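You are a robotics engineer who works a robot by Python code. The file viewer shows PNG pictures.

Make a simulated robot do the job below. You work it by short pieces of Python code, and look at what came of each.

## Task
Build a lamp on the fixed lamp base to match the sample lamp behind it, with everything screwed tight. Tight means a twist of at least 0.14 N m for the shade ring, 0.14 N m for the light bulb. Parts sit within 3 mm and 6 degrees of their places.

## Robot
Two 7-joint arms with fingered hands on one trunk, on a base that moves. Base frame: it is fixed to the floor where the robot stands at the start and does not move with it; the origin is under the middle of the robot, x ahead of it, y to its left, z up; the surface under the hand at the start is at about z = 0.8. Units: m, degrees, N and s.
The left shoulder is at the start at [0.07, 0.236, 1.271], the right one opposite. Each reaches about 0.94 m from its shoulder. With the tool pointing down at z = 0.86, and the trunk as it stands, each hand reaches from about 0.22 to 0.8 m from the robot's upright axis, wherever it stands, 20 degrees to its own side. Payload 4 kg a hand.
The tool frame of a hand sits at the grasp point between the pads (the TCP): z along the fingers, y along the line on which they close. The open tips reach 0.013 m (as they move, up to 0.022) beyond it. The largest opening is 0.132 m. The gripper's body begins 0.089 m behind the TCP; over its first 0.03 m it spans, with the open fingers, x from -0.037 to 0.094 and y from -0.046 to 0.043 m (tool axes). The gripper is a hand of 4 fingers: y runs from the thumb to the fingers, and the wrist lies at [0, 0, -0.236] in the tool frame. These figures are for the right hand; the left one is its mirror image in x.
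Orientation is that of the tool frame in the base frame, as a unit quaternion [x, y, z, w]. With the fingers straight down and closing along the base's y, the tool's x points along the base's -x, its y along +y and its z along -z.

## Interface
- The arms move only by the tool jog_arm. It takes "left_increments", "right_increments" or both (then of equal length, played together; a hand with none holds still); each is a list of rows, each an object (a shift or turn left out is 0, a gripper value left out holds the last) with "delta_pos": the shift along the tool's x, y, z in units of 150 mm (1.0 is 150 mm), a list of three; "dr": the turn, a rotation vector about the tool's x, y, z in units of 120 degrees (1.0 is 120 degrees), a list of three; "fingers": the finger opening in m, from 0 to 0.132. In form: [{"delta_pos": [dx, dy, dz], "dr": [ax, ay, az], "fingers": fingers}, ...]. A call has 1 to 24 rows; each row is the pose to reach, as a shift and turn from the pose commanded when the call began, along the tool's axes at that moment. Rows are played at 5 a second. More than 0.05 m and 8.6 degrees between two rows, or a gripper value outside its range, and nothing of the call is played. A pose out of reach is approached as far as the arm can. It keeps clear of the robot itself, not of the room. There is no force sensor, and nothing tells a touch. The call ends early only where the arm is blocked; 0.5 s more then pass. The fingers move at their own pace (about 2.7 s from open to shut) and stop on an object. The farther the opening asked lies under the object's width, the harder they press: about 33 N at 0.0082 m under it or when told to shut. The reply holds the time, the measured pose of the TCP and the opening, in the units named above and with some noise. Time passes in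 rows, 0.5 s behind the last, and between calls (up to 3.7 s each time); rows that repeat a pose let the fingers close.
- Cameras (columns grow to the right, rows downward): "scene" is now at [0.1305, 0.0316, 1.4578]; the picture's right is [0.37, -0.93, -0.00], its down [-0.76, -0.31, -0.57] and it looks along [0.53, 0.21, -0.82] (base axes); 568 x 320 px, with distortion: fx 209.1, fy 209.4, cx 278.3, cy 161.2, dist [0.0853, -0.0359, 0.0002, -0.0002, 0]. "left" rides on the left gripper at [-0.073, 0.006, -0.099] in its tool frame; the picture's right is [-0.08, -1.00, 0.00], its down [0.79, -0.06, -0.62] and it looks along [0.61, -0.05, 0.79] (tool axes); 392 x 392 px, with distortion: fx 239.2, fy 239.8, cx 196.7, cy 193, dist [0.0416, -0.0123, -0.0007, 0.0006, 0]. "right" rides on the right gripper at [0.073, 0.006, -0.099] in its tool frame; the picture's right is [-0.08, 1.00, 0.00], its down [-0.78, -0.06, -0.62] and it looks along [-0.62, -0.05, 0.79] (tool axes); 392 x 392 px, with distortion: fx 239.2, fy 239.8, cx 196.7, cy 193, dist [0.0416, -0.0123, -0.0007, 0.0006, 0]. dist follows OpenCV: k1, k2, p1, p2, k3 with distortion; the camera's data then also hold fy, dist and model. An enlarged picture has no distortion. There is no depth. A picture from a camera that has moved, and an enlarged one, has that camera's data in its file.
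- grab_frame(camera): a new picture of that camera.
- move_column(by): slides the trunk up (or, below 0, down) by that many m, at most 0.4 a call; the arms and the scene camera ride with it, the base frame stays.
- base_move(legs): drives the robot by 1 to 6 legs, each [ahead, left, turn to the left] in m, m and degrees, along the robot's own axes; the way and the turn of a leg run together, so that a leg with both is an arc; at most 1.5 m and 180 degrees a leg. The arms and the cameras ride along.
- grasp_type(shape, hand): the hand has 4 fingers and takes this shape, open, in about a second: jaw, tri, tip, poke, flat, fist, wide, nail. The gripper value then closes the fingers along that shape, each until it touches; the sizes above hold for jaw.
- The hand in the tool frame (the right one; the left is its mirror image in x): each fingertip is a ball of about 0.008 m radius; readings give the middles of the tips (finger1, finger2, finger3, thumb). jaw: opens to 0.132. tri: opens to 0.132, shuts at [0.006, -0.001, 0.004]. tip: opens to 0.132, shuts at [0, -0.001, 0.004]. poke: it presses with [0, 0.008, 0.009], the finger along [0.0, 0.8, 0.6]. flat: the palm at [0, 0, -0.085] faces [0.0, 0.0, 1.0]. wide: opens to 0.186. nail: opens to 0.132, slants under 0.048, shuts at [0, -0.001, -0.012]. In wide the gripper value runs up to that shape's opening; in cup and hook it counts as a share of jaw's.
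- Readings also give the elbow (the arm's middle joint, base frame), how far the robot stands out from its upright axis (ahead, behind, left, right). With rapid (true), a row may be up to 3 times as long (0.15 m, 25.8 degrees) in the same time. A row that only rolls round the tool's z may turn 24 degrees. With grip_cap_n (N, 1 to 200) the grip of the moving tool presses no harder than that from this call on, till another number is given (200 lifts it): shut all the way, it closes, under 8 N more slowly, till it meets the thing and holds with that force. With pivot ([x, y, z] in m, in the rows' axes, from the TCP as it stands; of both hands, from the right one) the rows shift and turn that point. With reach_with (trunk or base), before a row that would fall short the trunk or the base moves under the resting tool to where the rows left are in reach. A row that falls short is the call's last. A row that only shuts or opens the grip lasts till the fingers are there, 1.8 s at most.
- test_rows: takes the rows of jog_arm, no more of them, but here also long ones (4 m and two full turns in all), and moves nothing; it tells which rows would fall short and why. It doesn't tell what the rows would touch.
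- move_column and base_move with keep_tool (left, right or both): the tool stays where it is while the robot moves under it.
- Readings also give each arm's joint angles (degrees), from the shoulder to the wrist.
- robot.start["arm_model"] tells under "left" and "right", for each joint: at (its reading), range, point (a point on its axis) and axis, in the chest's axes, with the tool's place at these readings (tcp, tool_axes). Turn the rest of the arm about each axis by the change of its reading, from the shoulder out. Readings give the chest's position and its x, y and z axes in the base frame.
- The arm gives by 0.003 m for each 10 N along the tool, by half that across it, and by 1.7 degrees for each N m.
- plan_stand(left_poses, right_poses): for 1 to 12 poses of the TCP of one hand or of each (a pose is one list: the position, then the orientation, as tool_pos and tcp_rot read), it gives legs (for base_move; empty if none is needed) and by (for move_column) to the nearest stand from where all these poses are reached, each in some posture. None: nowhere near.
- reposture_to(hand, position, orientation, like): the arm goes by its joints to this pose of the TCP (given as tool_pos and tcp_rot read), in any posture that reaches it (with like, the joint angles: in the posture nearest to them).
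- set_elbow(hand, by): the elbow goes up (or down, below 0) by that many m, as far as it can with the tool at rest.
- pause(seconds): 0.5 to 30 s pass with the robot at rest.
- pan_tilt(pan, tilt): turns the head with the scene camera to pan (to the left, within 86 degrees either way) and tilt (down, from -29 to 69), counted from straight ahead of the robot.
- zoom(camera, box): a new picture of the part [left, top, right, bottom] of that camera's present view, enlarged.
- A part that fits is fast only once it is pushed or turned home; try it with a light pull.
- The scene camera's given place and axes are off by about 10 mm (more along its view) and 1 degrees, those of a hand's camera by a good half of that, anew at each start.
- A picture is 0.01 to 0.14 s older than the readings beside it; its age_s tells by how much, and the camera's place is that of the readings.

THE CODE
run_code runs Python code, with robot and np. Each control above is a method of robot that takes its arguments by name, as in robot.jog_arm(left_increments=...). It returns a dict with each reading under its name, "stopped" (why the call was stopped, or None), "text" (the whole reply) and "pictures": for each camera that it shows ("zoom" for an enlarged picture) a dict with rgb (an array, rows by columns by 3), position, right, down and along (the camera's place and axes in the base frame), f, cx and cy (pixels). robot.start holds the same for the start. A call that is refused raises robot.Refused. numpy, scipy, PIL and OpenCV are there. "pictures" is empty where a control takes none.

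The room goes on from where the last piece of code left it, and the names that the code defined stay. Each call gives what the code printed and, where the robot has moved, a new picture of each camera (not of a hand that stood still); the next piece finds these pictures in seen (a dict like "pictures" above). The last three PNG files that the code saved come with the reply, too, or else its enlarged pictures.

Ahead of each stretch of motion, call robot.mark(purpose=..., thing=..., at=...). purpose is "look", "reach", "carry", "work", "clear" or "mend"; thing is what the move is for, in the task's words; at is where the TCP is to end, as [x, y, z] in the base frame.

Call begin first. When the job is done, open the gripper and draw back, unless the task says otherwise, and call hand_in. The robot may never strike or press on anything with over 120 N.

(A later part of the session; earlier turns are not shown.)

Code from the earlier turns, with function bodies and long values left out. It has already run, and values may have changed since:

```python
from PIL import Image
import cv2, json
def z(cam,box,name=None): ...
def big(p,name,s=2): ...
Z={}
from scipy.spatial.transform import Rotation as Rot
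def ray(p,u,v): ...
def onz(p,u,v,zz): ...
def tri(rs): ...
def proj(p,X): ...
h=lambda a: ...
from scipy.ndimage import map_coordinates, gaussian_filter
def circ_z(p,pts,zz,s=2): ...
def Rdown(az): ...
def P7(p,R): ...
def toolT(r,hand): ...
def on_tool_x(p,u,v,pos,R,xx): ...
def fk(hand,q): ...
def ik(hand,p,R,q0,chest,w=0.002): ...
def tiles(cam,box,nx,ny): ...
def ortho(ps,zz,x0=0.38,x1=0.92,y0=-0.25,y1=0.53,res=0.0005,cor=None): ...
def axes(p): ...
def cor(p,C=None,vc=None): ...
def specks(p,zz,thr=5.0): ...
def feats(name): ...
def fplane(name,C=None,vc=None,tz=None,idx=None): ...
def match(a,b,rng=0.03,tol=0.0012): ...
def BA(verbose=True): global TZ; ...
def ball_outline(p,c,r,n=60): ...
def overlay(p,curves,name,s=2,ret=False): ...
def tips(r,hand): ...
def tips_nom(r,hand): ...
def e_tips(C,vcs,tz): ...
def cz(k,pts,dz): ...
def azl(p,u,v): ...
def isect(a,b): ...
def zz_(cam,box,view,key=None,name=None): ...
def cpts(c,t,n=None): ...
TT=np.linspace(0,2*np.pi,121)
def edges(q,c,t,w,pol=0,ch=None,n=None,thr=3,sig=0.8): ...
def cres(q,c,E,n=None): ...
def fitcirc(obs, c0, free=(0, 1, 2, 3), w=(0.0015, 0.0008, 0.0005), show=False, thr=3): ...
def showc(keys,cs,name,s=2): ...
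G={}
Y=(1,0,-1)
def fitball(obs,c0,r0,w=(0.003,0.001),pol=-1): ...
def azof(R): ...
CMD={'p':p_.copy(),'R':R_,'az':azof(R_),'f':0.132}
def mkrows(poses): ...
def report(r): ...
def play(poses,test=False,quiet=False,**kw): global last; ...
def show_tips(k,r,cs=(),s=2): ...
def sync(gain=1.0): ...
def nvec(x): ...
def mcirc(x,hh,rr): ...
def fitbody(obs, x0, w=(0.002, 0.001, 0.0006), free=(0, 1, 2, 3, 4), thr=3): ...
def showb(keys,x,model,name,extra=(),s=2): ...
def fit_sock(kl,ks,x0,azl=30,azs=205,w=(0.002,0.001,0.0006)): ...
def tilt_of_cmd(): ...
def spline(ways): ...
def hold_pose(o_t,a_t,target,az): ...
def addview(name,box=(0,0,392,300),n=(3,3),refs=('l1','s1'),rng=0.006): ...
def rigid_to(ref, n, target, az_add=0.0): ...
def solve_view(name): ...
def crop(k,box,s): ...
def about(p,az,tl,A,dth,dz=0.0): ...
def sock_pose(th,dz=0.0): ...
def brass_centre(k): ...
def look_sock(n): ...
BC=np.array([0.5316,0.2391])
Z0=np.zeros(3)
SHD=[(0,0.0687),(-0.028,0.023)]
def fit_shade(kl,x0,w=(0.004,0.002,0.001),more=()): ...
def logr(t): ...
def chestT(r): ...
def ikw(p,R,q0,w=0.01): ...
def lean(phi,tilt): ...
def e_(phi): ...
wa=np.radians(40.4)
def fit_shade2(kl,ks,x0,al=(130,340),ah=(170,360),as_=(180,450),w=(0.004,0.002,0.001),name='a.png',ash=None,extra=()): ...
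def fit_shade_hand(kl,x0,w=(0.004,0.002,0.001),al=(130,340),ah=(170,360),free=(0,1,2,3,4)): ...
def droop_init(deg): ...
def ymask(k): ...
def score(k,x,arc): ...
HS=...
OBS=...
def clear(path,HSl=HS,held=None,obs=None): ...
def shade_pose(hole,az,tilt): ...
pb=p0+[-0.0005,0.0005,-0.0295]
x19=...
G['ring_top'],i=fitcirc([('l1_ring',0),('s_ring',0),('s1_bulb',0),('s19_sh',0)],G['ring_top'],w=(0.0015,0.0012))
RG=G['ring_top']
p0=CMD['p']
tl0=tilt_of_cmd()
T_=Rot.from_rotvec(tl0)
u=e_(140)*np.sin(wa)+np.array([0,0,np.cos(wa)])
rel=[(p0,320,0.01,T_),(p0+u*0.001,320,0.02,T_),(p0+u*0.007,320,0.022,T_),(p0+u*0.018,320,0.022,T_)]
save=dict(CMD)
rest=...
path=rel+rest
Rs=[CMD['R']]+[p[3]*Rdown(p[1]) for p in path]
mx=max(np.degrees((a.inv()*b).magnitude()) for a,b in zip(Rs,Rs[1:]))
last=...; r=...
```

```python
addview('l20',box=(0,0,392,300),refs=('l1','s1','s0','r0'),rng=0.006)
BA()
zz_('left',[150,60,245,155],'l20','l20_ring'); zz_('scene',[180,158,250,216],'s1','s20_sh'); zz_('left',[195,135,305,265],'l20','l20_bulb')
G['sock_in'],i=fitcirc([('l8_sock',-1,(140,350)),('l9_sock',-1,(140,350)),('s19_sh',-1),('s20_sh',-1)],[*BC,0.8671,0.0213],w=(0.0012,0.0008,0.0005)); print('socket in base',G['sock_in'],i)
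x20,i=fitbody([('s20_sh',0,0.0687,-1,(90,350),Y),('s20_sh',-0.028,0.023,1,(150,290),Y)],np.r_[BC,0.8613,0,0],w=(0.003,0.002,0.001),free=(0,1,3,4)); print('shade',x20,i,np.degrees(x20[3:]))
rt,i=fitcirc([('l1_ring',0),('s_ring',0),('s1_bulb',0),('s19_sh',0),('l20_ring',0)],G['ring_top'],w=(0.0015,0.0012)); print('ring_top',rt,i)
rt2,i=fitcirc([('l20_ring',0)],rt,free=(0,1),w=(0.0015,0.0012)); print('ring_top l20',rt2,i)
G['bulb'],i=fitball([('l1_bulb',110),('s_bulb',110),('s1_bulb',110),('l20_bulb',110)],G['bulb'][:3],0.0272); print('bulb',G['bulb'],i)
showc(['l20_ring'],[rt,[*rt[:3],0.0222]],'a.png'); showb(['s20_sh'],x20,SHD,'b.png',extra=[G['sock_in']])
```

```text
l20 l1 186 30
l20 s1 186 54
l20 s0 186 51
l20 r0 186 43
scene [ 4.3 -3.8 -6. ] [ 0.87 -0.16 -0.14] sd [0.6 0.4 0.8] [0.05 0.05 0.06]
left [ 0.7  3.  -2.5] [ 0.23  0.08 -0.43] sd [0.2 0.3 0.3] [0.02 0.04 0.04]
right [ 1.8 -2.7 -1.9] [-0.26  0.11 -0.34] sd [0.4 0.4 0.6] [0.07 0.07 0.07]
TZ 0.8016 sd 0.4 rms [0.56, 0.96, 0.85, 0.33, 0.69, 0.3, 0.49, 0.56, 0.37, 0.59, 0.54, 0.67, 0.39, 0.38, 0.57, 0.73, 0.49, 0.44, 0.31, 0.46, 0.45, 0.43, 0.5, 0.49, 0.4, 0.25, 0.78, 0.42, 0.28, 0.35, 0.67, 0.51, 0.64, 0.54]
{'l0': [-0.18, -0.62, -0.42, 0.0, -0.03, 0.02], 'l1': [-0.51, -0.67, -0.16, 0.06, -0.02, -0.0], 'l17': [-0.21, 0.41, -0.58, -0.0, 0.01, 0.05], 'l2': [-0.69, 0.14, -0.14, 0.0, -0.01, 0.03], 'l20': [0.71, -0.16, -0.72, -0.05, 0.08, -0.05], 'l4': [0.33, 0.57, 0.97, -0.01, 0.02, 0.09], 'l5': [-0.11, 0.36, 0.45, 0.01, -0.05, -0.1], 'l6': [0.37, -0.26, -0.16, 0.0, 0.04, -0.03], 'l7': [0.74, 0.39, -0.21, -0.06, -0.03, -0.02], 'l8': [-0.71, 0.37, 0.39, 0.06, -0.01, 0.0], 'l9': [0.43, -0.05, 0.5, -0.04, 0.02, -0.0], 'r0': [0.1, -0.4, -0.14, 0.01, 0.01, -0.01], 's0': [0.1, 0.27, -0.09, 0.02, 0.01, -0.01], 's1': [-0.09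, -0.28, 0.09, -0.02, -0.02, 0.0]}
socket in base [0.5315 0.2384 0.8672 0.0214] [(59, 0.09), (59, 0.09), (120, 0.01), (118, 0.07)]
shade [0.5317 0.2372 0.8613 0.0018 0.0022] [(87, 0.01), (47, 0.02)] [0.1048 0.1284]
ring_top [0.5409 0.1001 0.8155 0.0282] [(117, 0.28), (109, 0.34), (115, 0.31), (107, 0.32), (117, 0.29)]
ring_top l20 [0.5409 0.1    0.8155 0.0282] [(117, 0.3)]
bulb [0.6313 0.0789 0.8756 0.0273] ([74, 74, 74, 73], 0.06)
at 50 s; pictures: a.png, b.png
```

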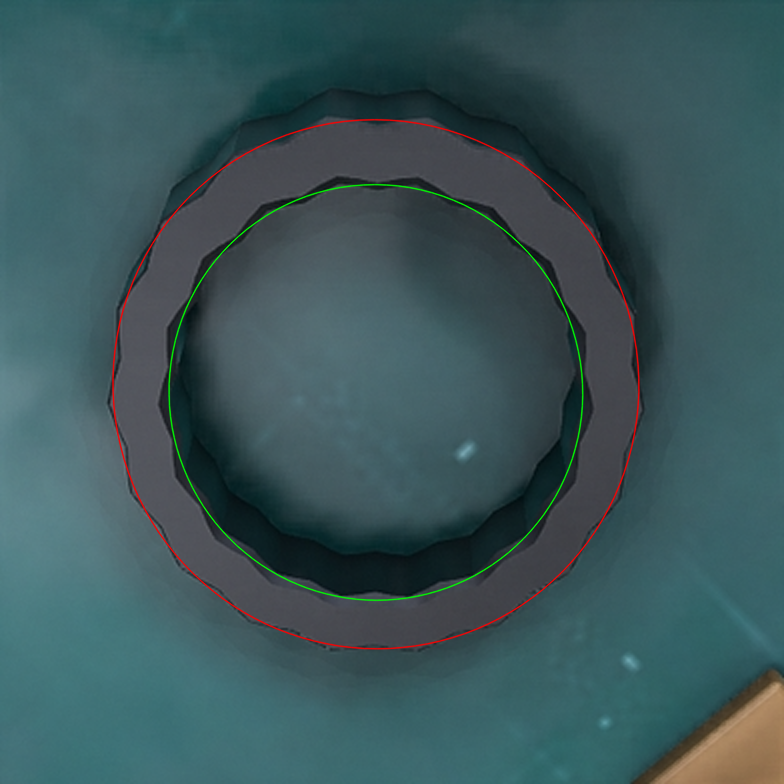

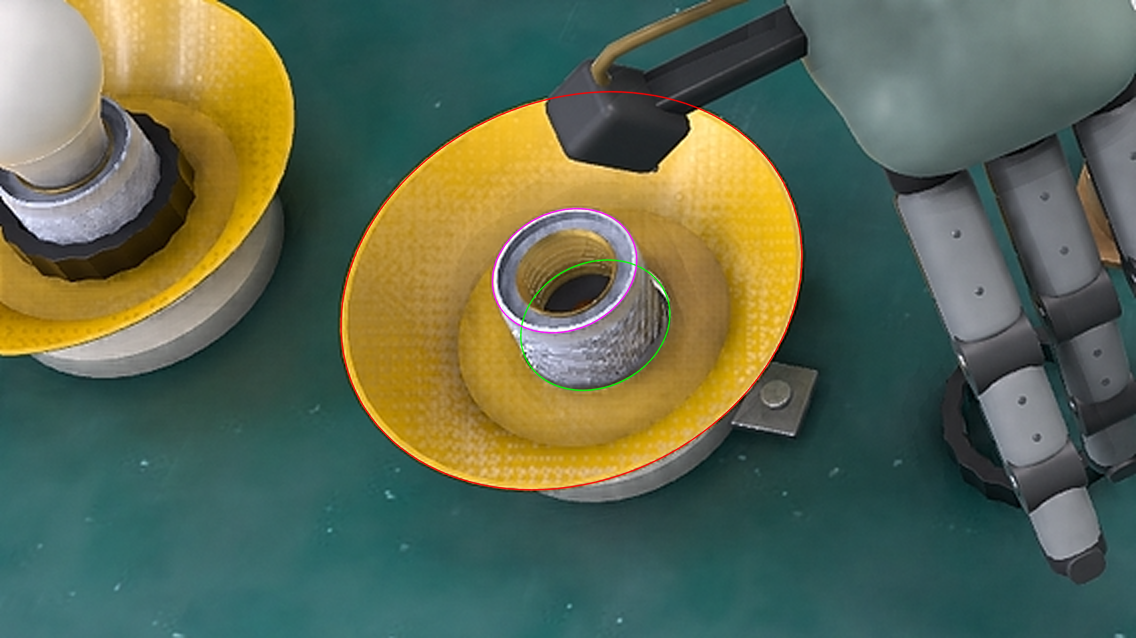

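```python
BC=G['sock_in'][:2].copy(); RG=rt
tg=np.array([RG[0]-0.0014,RG[1]-0.0008,0.8178])
path=spline([(4,[tg[0],tg[1],0.89],220,0.095),(8,[tg[0],tg[1],0.836],220,0.07),(11,tg,220,0.068)])
clear(path,HSl=[((0,-0.045,0.004),.0095),((0,-0.047,-0.022),.012),((0,-0.058,-0.052),.014)]+HS[3:],obs=dict(OBS,lamp=(cpts([*BC,0.861,0.0687],TT),0.)))
play(path,grip_cap_n=8)
zz_('left',[96,80,296,280],'l21','l21_ring'); zz_('scene',[232,170,284,218],'s1','s21_ring')
def fit_ring(kl,x0,arc=None,w=(0.002,0.0012,0.001),free=(0,1,2)):
    x,i=fitbody([(kl,0,0.0282,0,arc,None)],x0,w=w,free=free,thr=1.5); return x,i
x,i=fit_ring('l21_ring',np.r_[RG[:3],0,0]); pos,R=toolT(last,'left'); print(x,i,'in tool',R.inv().apply(x[:3]-pos))
Image.fromarray(show_tips('l21_ring',last,[np.r_[x[:3],0.0282],np.r_[x[:3],0.0225]])).save('a.png');Image.fromarray(show_tips('s21_ring',last,[RG])).save('b.png')
```

```text
rows 11 max step 0.0153 0.0
{'sample bulb': (0.208, 10, 7), 'sample rim': (0.176, 10, 7), 'bulb': (0.026, 10, 3), 'red': (0.201, 10, 2), 'post': (0.096, 0, 8), 'lamp': (0.033, 10, 2)} last q [  80.   47. -107.  116.  -71.  -17.   28.] 0.0 max turn 0.0
t 53.1 stopped None pos [0.5408 0.0994 0.8168] err mm [ 1.3  0.1 -1. ] az 220.1 rot err [0.05 0.1  0.1 ] gap 0.0681
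  q [84.8, 45.7, -113.9, 117.2, -66.6, -15.6, 29.2] elbow [0.5083, 0.3566, 1.2446] chest [0.1067, -0.043, 1.2837] 
  tips [[-0.0231, 0.0999, -0.0102], [0.0003, 0.0414, 0.0047], [0.0227, 0.1003, -0.0105], [0.0001, -0.0454, 0.004]]
[0.5412 0.1017 0.8156 0.     0.    ] [(118, 0.29)] in tool [-0.0015 -0.0018  0.0012]
at 53 s; pictures: scene, left, a.png, b.png
```

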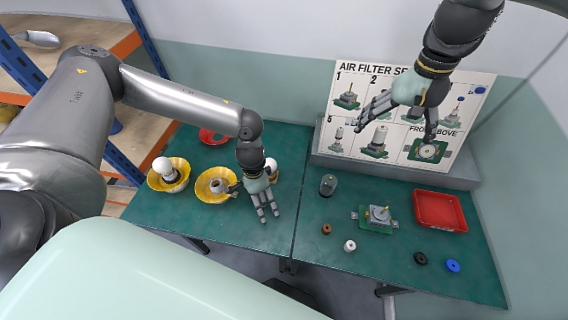

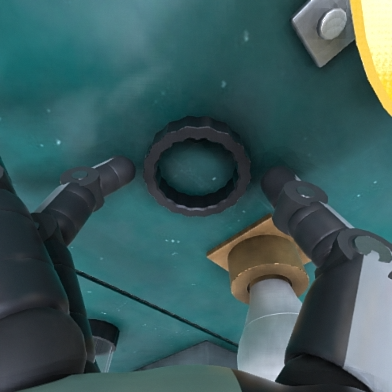

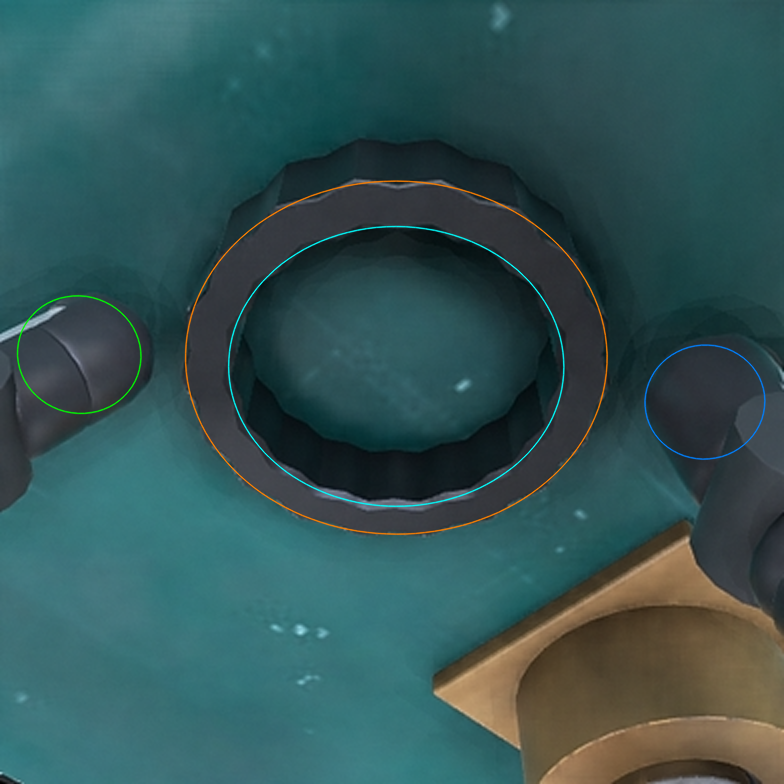

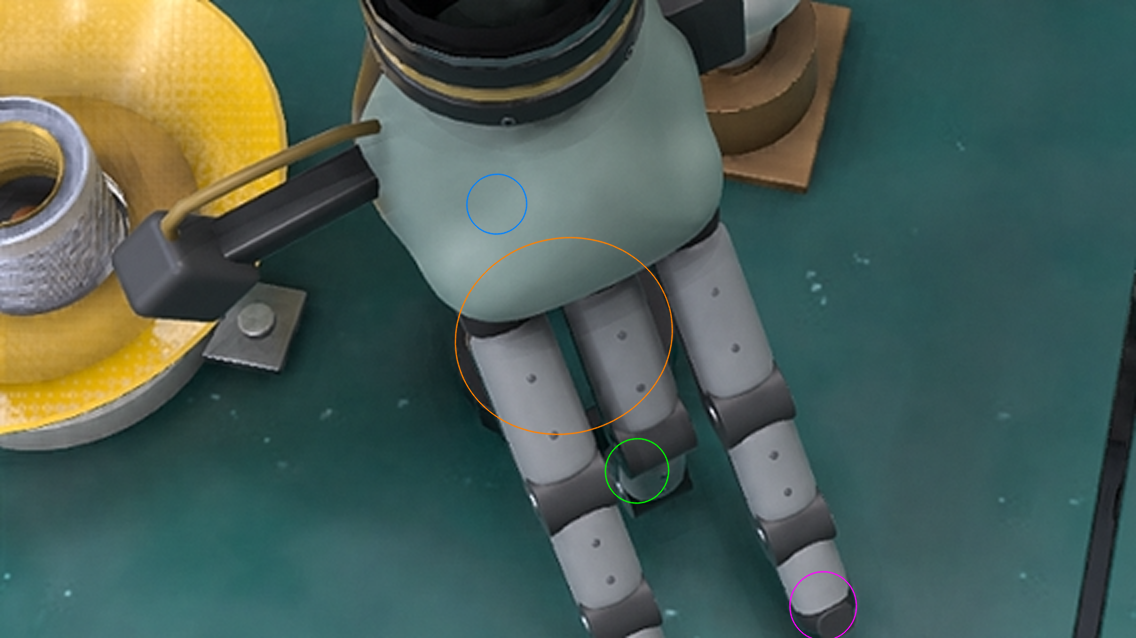

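```python
d=R.inv().apply(x[:3]-pos)
g=CMD['p']+R.apply([d[0],d[1]+0.001,d[2]+0.0001])
play([(g,220,0.063),(g,220,0.056),(g,220,0.048)],grip_cap_n=8)
zz_('left',[96,80,296,280],'l22','l22_ring')
pos,R=toolT(last,'left')
x,i=fit_ring('l22_ring',np.r_[pos+R.apply([0,-0.001,0]),0,0]); print(x,i,'in tool',R.inv().apply(x[:3]-pos))
Image.fromarray(show_tips('l22_ring',last,[np.r_[x[:3],0.0282],np.r_[x[:3],0.0225]])).save('a.png')
```

```text
t 54.8 stopped None pos [0.5398 0.1017 0.816 ] err mm [ 0.6  0.7 -0.5] az 220.1 rot err [0.  0.  0.1] gap 0.0515
  q [84.8, 46.1, -113.9, 117.3, -66.5, -15.8, 29.0] elbow [0.5076, 0.3546, 1.2475] chest [0.1067, -0.043, 1.2837] 
  tips [[-0.0227, 0.0907, -0.0022], [-0.0003, 0.0325, 0.0049], [0.0227, 0.0916, -0.004], [-0.0002, -0.0365, 0.0033]]
[0.5419 0.1024 0.8149 0.     0.    ] [(118, 0.29)] in tool [ 0.0008 -0.0021  0.0011]
at 55 s; pictures: scene, left, a.png
```

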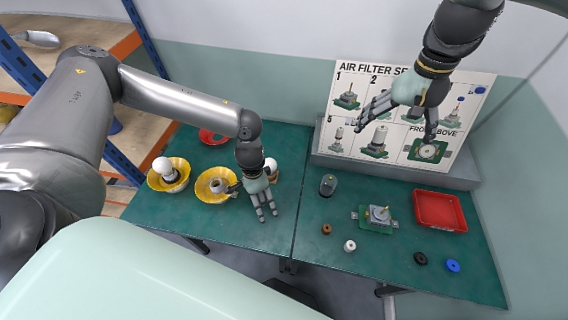

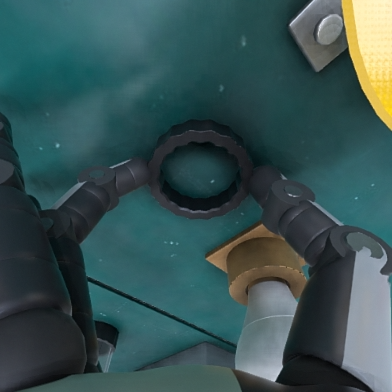

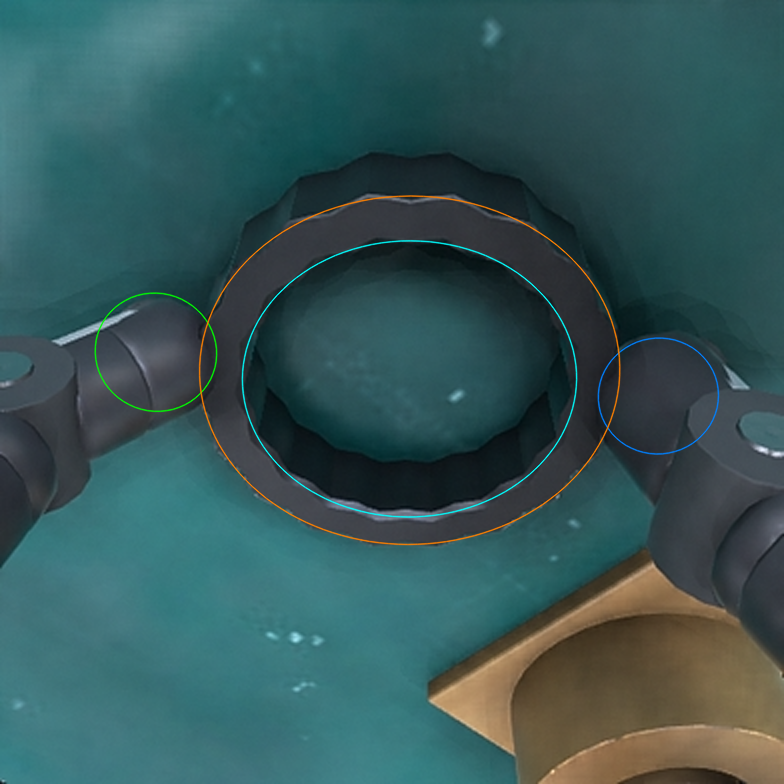

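```python
robot.mark(purpose='carry',thing='shade ring',at=[float(BC[0]),float(BC[1]),0.87])
p0=CMD['p']
play(spline([(4,p0+[0,0,0.022],220)]))
zz_('left',[96,80,296,280],'l23','l23_ring')
pos,R=toolT(last,'left')
def ring_obs(k,azc,lat=28):
    # outer top edge away from the fingers, inner top edge, outer bottom edge on the camera's side, inner bottom edge on the far side
    return [(k,0,0.0282,0,[(azc-90+lat,azc+90-lat),(azc+90+lat,azc+270-lat)],None),(k,0,0.0226,0,None,None),(k,-0.0139,0.0283,0,(azc-45,azc+45),None),(k,-0.0139,0.0216,0,(azc+130,azc+230),None)]
def fit_ring2(k,x0,w=(0.002,0.0012,0.001),more=(),rr=None,free=(0,1,2,3,4)):
    rr=rr or last; pos,R=toolT(rr,'left')
    x,i=fitbody(ring_obs(k,azof(R)-90)+list(more),x0,w=w,thr=1.5,free=free)
    print(k,x,i,'tilt',np.degrees(x[3:]),'in tool',R.inv().apply(x[:3]-pos),R.inv().apply(nvec(x))); return x
RNG=[(0,0.0282),(0,0.0226),(-0.0139,0.0283),(-0.0139,0.0216)]
fit_ring2('l21_ring',np.r_[0.5412,0.1017,0.8156,0,0],rr=logr(53.1))
fit_ring2('l22_ring',np.r_[0.5412,0.1024,0.8156,0,0],rr=logr(54.8))
x=fit_ring2('l23_ring',np.r_[pos+R.apply([0,-0.002,0.001]),0,0],w=(0.003,0.002,0.0012,0.001))
showb(['l23_ring'],x,RNG,'a.png'); big(Z['l23_ring'],'b.png')
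```

```text
rows 4 max step 0.0076 0.0
t 56.1 stopped None pos [0.5387 0.1005 0.8377] err mm [-0.5 -0.5 -0.8] az 220.1 rot err [0.  0.  0.1] gap 0.0512
  q [86.9, 46.9, -112.6, 119.8, -69.0, -14.0, 30.9] elbow [0.5061, 0.3625, 1.2564] chest [0.1066, -0.043, 1.2837] 
  tips [[-0.0234, 0.0779, 0.0036], [-0.0003, 0.0325, 0.0049], [0.0229, 0.0835, 0.0024], [-0.0002, -0.0365, 0.0033]]
l21_ring [ 0.5422  0.1008  0.8132 -0.034   0.0473] [(83, 0.33), (101, 0.54), (22, 0.4), (34, 0.39)] tilt [-1.9462  2.7113] in tool [-0.0002 -0.0019  0.0036] [-0.0598 -0.0036 -0.9982]
l22_ring [ 0.5425  0.1009  0.8125 -0.0412  0.0349] [(81, 0.31), (101, 0.36), (20, 0.42), (33, 0.4)] tilt [-2.3615  2.0003] in tool [ 0.0023 -0.0016  0.0035] [-0.0532  0.009  -0.9985]
l23_ring [ 0.5427  0.1     0.8317 -0.0526  0.0559] [(78, 0.35), (103, 0.42), (12, 0.68), (34, 0.3)] tilt [-3.0157  3.2007] in tool [ 0.003  -0.0027  0.006 ] [-0.0764  0.0043 -0.9971]
at 56 s; pictures: scene, left, a.png, b.png
```

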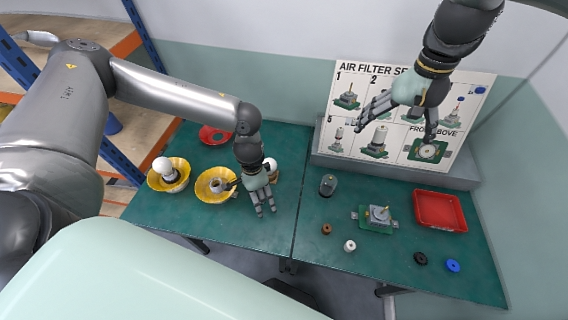

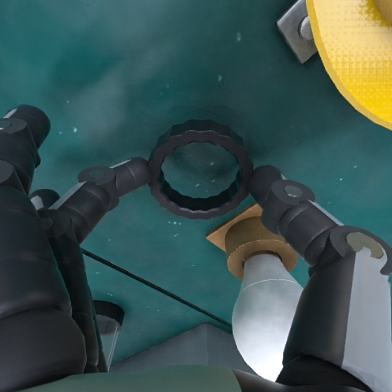

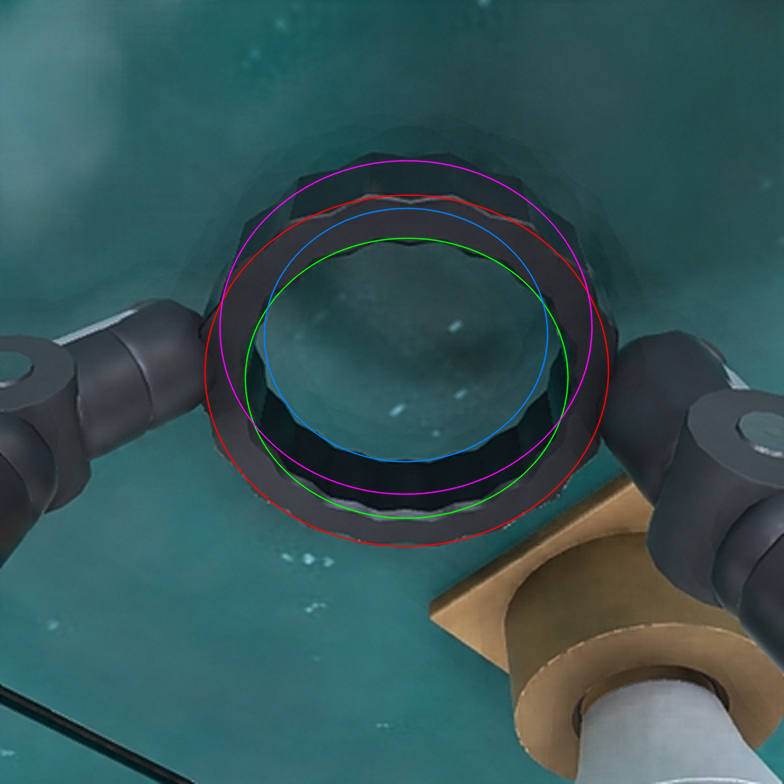

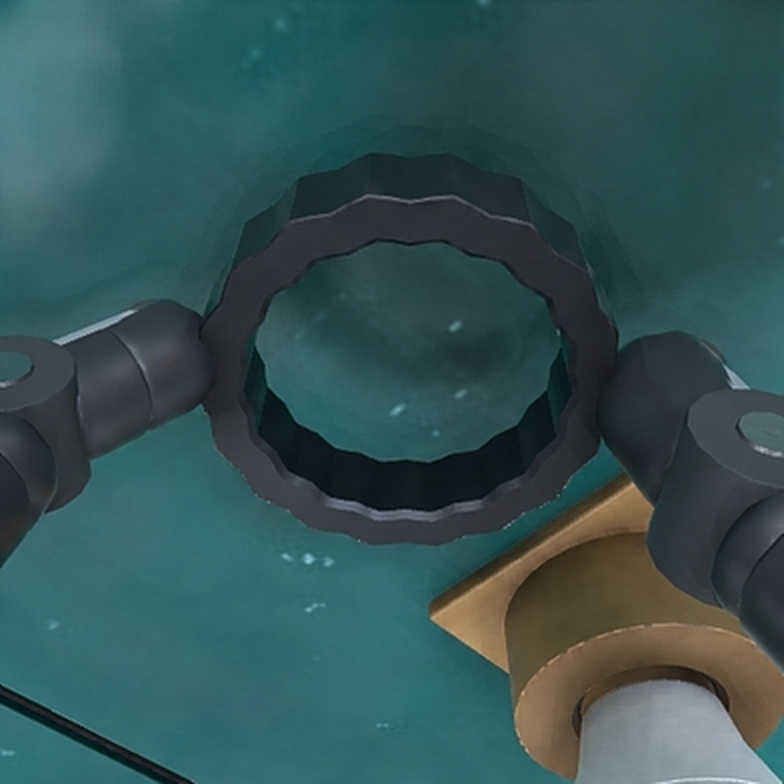

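```python
r=robot.test_rows(left_increments=[{'delta_pos':[0,0,0]}]); print(r['text']); print({k:v for k,v in r.items() if k not in('pictures','text')})
import re
tp=np.array(eval(re.search(r'\[\[.*\]\]',r['text']).group(0))); print(Rdown(220).inv().apply(tp-CMD['p']))
# polar profile of the ring's top face, from the view straight into it
def polar(k,x,hh=0.0):
    q=cor(Z[k]); t=np.radians(np.arange(0,360,0.5)); rs=np.arange(0.019,0.031,0.00005)
    uv=np.array([proj(q,cpts(mcirc(x,hh,r_),t,nvec(x))) for r_ in rs]).astype(np.float32)
    return cv2.remap(q['rgb'],uv[...,0],uv[...,1],cv2.INTER_CUBIC)
a=polar('l20_ring',np.r_[RG[:3],0,0]); b=polar('l21_ring',np.r_[0.5412,0.1017,0.8156,0,0])
im=np.clip(np.vstack([a,b]).astype(float)*2.2,0,255).astype(np.uint8)
for j in range(0,240,20): im[j,:12]=(255,0,0); im[240+j,:12]=(255,0,0)
Image.fromarray(im).resize((1440,960)).save('a.png')
zz_('scene',[232,165,290,225],'s1','s23_ring','b.png');
```

```text
every row is in reach
left fingertips at the last pose, as now bent (base frame): [[0.465, 0.069, 0.835], [0.515, 0.081, 0.833], [0.49, 0.03, 0.836], [0.568, 0.125, 0.835]]
{'stopped': None, 'every row is in reach': '', 'left fingertips at the last pose, as now bent (base frame)': [[0.465, 0.069, 0.835], [0.515, 0.081, 0.833], [0.49, 0.03, 0.836], [0.568, 0.125, 0.835]]}
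[[-0.0232  0.0774  0.0035]
 [-0.0002  0.0313  0.0055]
 [ 0.0228  0.0833  0.0025]
 [ 0.0001 -0.0375  0.0035]]
at 56 s; pictures: scene, a.png, b.png
```

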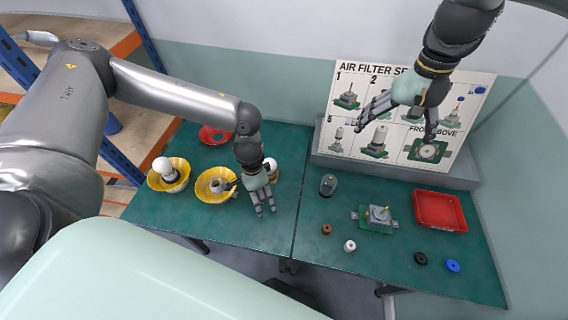

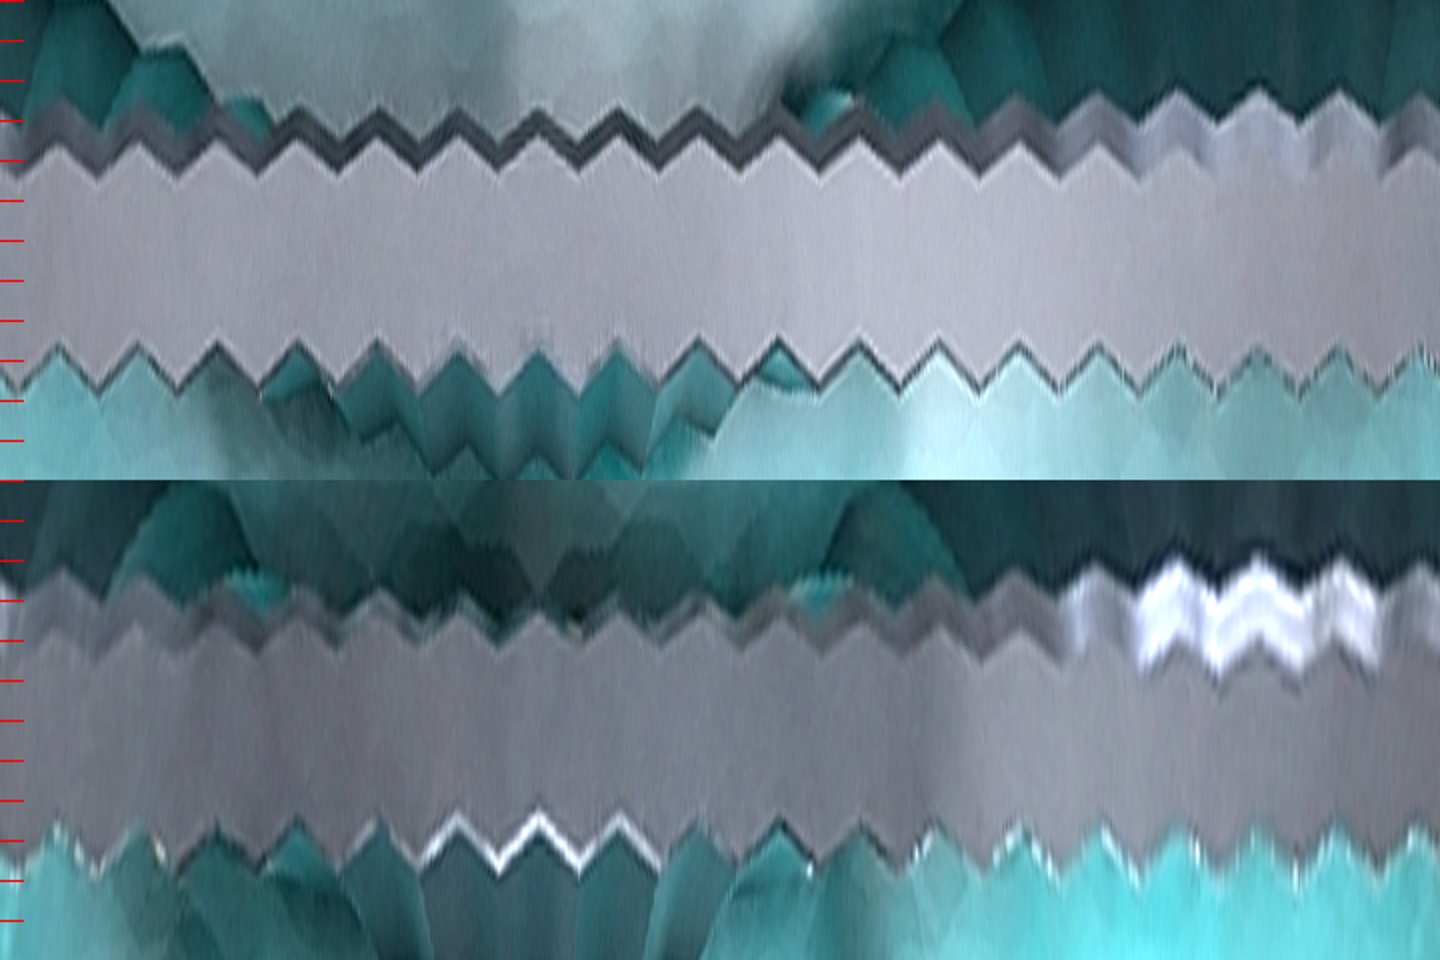

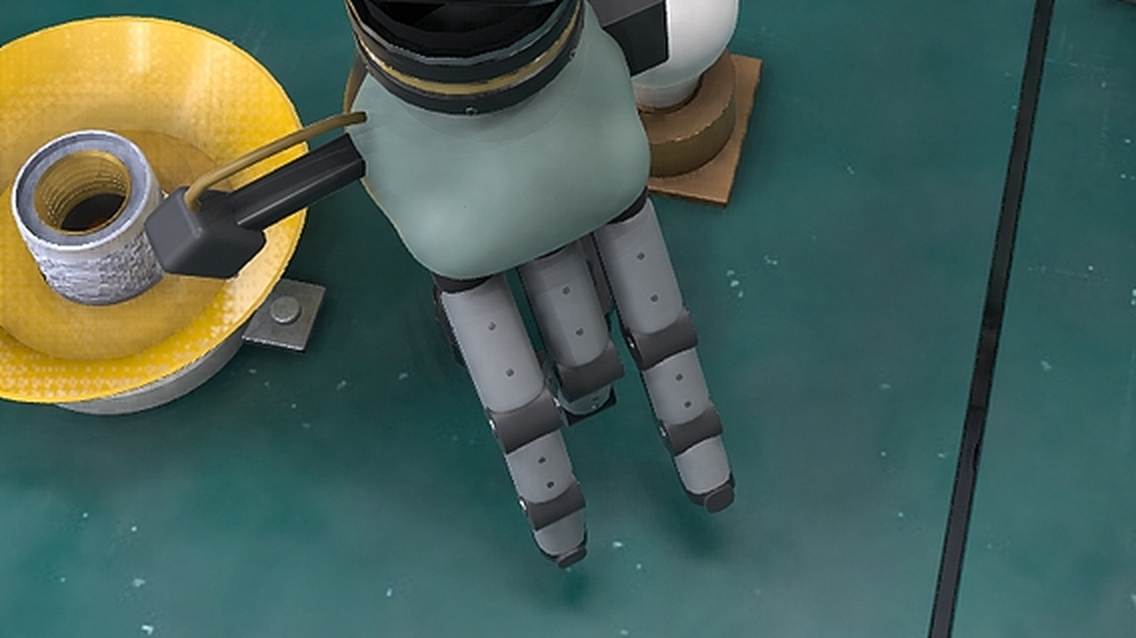

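```python
def zig(t,ph,r0,r1): return r1-(r1-r0)*np.abs(((np.degrees(t)-ph+10)%20)-10)/10
def zpts(x,hh,r0,r1,t):
    n=nvec(x); e=np.c_[np.cos(t),np.sin(t),0*t]*zig(t,x[5],r0,r1)[:,None]
    ax=np.cross([0,0,1.],n); return x[:3]+n*hh+Rot.from_rotvec(ax).apply(e)
ZO=(0.0,0.02755,0.02880); ZB=(-0.0135,0.0277,0.02895); ZI=(-0.0135,0.02135,0.0223); ZT=(0.0,0.02245,0.02345)
def gradim(k,sig=1.0):
    im=np.log(Z[k]['rgb'].astype(float)+12); g=np.zeros(im.shape[:2])
    for c in range(3): g+=gaussian_filter(im[...,c],sig,order=(0,1))**2+gaussian_filter(im[...,c],sig,order=(1,0))**2
    return np.sqrt(g)
def arcs_t(arc):
    if not isinstance(arc,list): arc=[arc]
    return np.concatenate([np.radians(np.arange(a,b,1.)) for a,b in arc])
def ring_parts(k,azc,lat=22):
    return [(k,ZO,[(azc-90+lat,azc+90-lat),(azc+90+lat,azc+270-lat)]),(k,ZB,(azc-45,azc+45)),(k,ZI,(azc+130,azc+230)),(k,ZT,(azc-70,azc+70))]
from scipy.optimize import minimize
def fit_zig(parts,x0,free=(0,1,2,3,4,5),sigs=(3,1.5,0.8),phase_scan=True):
    x=np.array(x0,float); free=list(free); sc=np.array([1000,1000,1000,40,40,0.5]); qs={k:cor(Z[k]) for k,_,_ in parts}
    for j,sg in enumerate(sigs):
        Gs={k:np.sqrt(gaussian_filter(gradim(k),sg*0.8)) for k in qs}
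        def cost(xx):
            v=[map_coordinates(Gs[k],proj(qs[k],zpts(xx,*m,arcs_t(arc))).T[::-1],order=1,mode='nearest') for k,m,arc in parts]
            return -np.concatenate(v).mean()*100
        if phase_scan and 5 in free and j<=1: x[5]=min(np.arange(0,20,1.),key=lambda ph:cost(np.r_[x[:5],ph]))
        def f(y):
            xx=x.copy(); xx[free]=x[free]+y/sc[free]; return cost(xx)
        s=minimize(f,np.zeros(len(free)),method='Nelder-Mead',options=dict(initial_simplex=np.vstack([np.zeros(len(free)),np.eye(len(free))*0.25*sg]),xatol=0.01,fatol=0.001,maxfev=1500))
        x[free]=x[free]+s.x/sc[free]
    return x,round(-s.fun,2)
def showz(keys,x,name,extra=(),ms=(ZO,ZT),s=2):
    t=np.radians(np.arange(0,361,1.))
    ims=[overlay(cor(Z[k]),[proj(cor(Z[k]),zpts(x,*m,t)) for m in ms]+[proj(cor(Z[k]),cpts(c,TT)) for c in extra],None,s=s,ret=True) for k in keys]
    H=max(i.shape[0] for i in ims)
    Image.fromarray(np.hstack([np.pad(i,((0,H-i.shape[0]),(0,0),(0,0))) for i in ims])).save(name)
def intool(x,rr):
    pos,R=toolT(rr,'left'); return R.inv().apply(x[:3]-pos),R.inv().apply(nvec(x))
for k,rr,o in [('l21_ring',logr(53.1),[-0.0015,-0.0018,0.0012]),('l22_ring',logr(54.8),[0.0003,-0.002,0.0005]),('l23_ring',last,[0.0003,-0.002,0.0005])]:
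    pos,R=toolT(rr,'left'); x,sc_=fit_zig(ring_parts(k,130),np.r_[pos+R.apply(o),0,0,4.5]); print(k,x,sc_,np.degrees(x[3:5]),*intool(x,rr))
showz(['l23_ring'],x,'a.png',ms=(ZO,ZT,ZB,ZI)); xr=x
```

```text
l21_ring [ 0.5413  0.1016  0.8157 -0.0073  0.0135  4.3092] 42.37 [-0.4201  0.7717] [-0.0013 -0.0018  0.0011] [-0.0168 -0.0022 -0.9999]
l22_ring [ 0.5419  0.1022  0.8151 -0.012   0.0096  4.6284] 42.43 [-0.6858  0.5519] [ 0.001  -0.0019  0.0009] [-0.0151  0.003  -0.9999]
l23_ring [ 0.5411  0.1018  0.836  -0.0185  0.0093  4.6009] 43.89 [-1.0596  0.5317] [ 0.0006 -0.0027  0.0017] [-0.019   0.0082 -0.9998]
at 56 s; pictures: a.png
```

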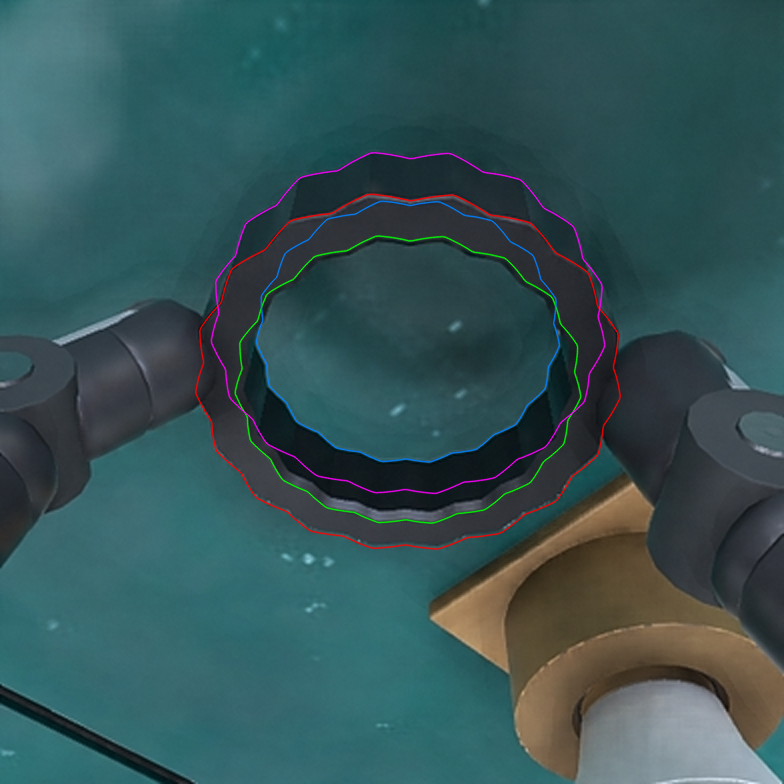

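```python
r=robot.pause(seconds=1.5); last=r; report(r)
zz_('left',[96,80,296,280],'l24','l24_ring')
pos,R=toolT(last,'left'); x,sc_=fit_zig(ring_parts('l24_ring',130),np.r_[pos+R.apply([0.0006,-0.0027,0.0017]),0,0,4.5]); print(x,sc_,np.degrees(x[3:5]),*intool(x,last))
showz(['l24_ring'],x,'a.png'); xr=x
```

```text
t 57.6 stopped None pos [0.539  0.1004 0.8377] err mm [-0.2 -0.6 -0.8] az 220.1 rot err [0.  0.  0.1] gap 0.0512
  q [86.9, 46.9, -112.6, 119.8, -69.1, -14.0, 30.9] elbow [0.5061, 0.3625, 1.2564] chest [0.1067, -0.043, 1.2837] 
  tips [[-0.0234, 0.0779, 0.0036], [-0.0003, 0.0325, 0.0049], [0.0229, 0.0835, 0.0024], [-0.0002, -0.0365, 0.0033]]
[ 0.5413  0.1017  0.836  -0.0177  0.009   4.6134] 43.68 [-1.0166  0.5138] [ 0.0005 -0.0026  0.0017] [-0.0183  0.0078 -0.9998]
at 58 s; pictures: scene, a.png
```

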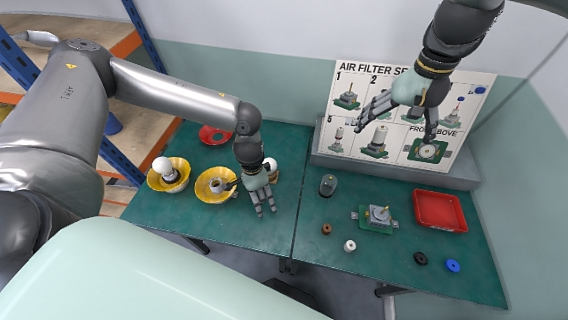

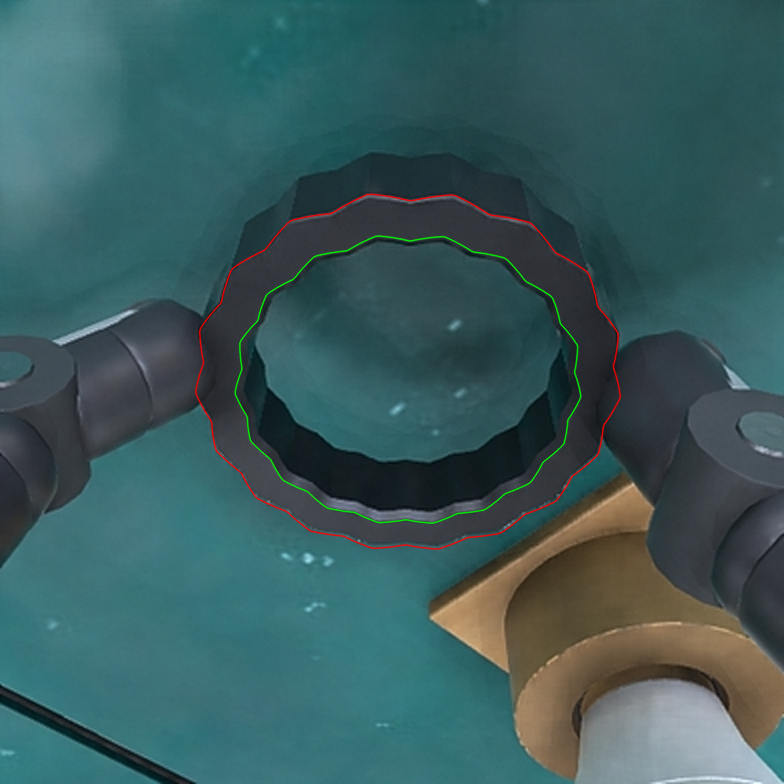

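```python
HT=[((0,-0.037,0.004),.0095),((0,-0.042,-0.022),.012),((0,-0.056,-0.052),.014),((0,0.033,0.005),.008),((0,0.055,-0.05),.013)]+[((sx*0.023,y_,z_),.01) for sx in(-1,1) for y_,z_ in((0.083,0.003),(0.076,-0.02),(0.063,-0.05))]+HS[3:]
o_r,a_r=intool(xr,last)
pe=np.r_[BC,0.8852]-Rdown(365).apply(o_r)-[0.001,0.0003,-0.0008]
p0=CMD['p']
path=spline([(4,p0+[-0.001,0.005,0.045],238),(9,[0.536,0.165,0.905],277),(16,[pe[0],pe[1]-0.004,0.90],333),(21,pe,365)])
clear(path,HSl=HT,obs=dict(OBS,lamp=(cpts([*BC,0.861,0.0687],TT),0.)),held=[o_r+[0.029*np.cos(t),0.029*np.sin(t),0.014] for t in TT[::10]])
r=play(path,test=True)
Rs=[CMD['R']]+[p[3]*Rdown(p[1]) for p in path]; mx=max(np.degrees((a.inv()*b).magnitude()) for a,b in zip(Rs,Rs[1:]))
if 'every row is in reach' in r['text'] and mx<8.55: play(path)
```

```text
rows 21 max step 0.0152 8.5
{'sample bulb': (0.111, 20, 11), 'sample rim': (0.075, 20, 24), 'bulb': (0.025, 9, 8), 'red': (0.111, 20, 8), 'post': (0.055, 10, 16), 'lamp': (0.02, 20, 8)} last q [  90.   73. -108.  125.  -76.  -10.  156.] 0.0 max turn 8.5
every row is in reach
left fingertips at the last pose, as now bent (base frame): [[0.613, 0.222, 0.884], [0.565, 0.241, 0.882], [0.615, 0.268, 0.885], [0.497, 0.235, 0.884]]
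t 62.7 stopped None pos [0.534  0.238  0.8872] err mm [ 0.9  0.2 -0.5] az 4.94 rot err [ 0.08 -0.08 -0.06] gap 0.0512
  q [92.4, 73.1, -110.6, 125.8, -74.5, -10.3, 156.2] elbow [0.3944, 0.4703, 1.2792] chest [0.1059, -0.0432, 1.2871] 
  tips [[-0.0234, 0.0779, 0.0036], [-0.0003, 0.0325, 0.0049], [0.0229, 0.0835, 0.0024], [-0.0002, -0.0365, 0.0033]]
at 63 s; pictures: scene, left
```

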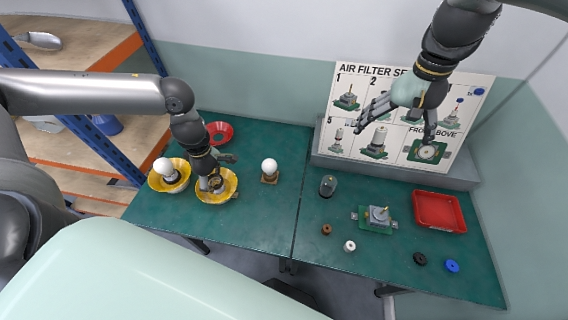

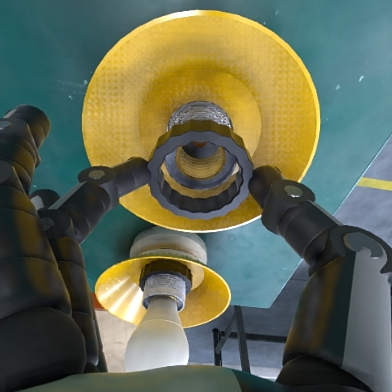

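```python
addview('l25',box=(0,0,392,320),refs=('l1','l4','l0','s1'),rng=0.006); solve_view('l25')
zz_('left',[116,80,286,250],'l25','l25_ring'); zz_('scene',[194,166,238,202],'s1','s25_ring'); zz_('left',[60,0,340,280],'l25','l25_sh')
pos,R=toolT(last,'left')
x,sc_=fit_zig(ring_parts('l25_ring',275),np.r_[pos+R.apply(o_r),0,0,4.5]); print(x,sc_,np.degrees(x[3:5]),*intool(x,last))
xb,sc_=fit_zig(ring_parts('l25_ring',275)+[('s25_ring',ZO,(230,400)),('s25_ring',ZB,(225,290))],x,sigs=(2,1,0.7),phase_scan=False); print('both',xb,sc_,np.degrees(xb[3:5]))
xs_,i=fitbody([('l25_sh',0,0.0687,-1,[(190,360)],Y)],np.r_[x20[:3],0,0],free=(0,1,2)); print('shade rim by hand cam',xs_,i,'scene',x20)
showz(['l25_ring','s25_ring'],xb,'a.png',extra=[G['sock_in'],[*BC,0.8654,0.0151]]); big(Z['l25_ring'],'b.png'); big(Z['s25_ring'],'c.png')
```

```text
l25 l1 51 8
l25 l4 51 3
l25 l0 51 12
l25 s1 51 20
l25 [-0.75  0.83  0.22  0.02 -0.01 -0.03] rms 0.76
[ 0.5316  0.2397  0.886   0.0059 -0.0064  9.5268] 56.18 [ 0.3395 -0.365 ] [ 0.0019 -0.0023  0.0012] [-0.0055  0.0068 -1.    ]
both [ 0.5316  0.2397  0.886   0.0089 -0.0075  9.426 ] 57.89 [ 0.5112 -0.4299]
shade rim by hand cam [0.5317 0.2374 0.8608 0.     0.    ] [(57, 0.05)] scene [0.5317 0.2372 0.8613 0.0018 0.0022]
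at 63 s; pictures: a.png, b.png, c.png
```

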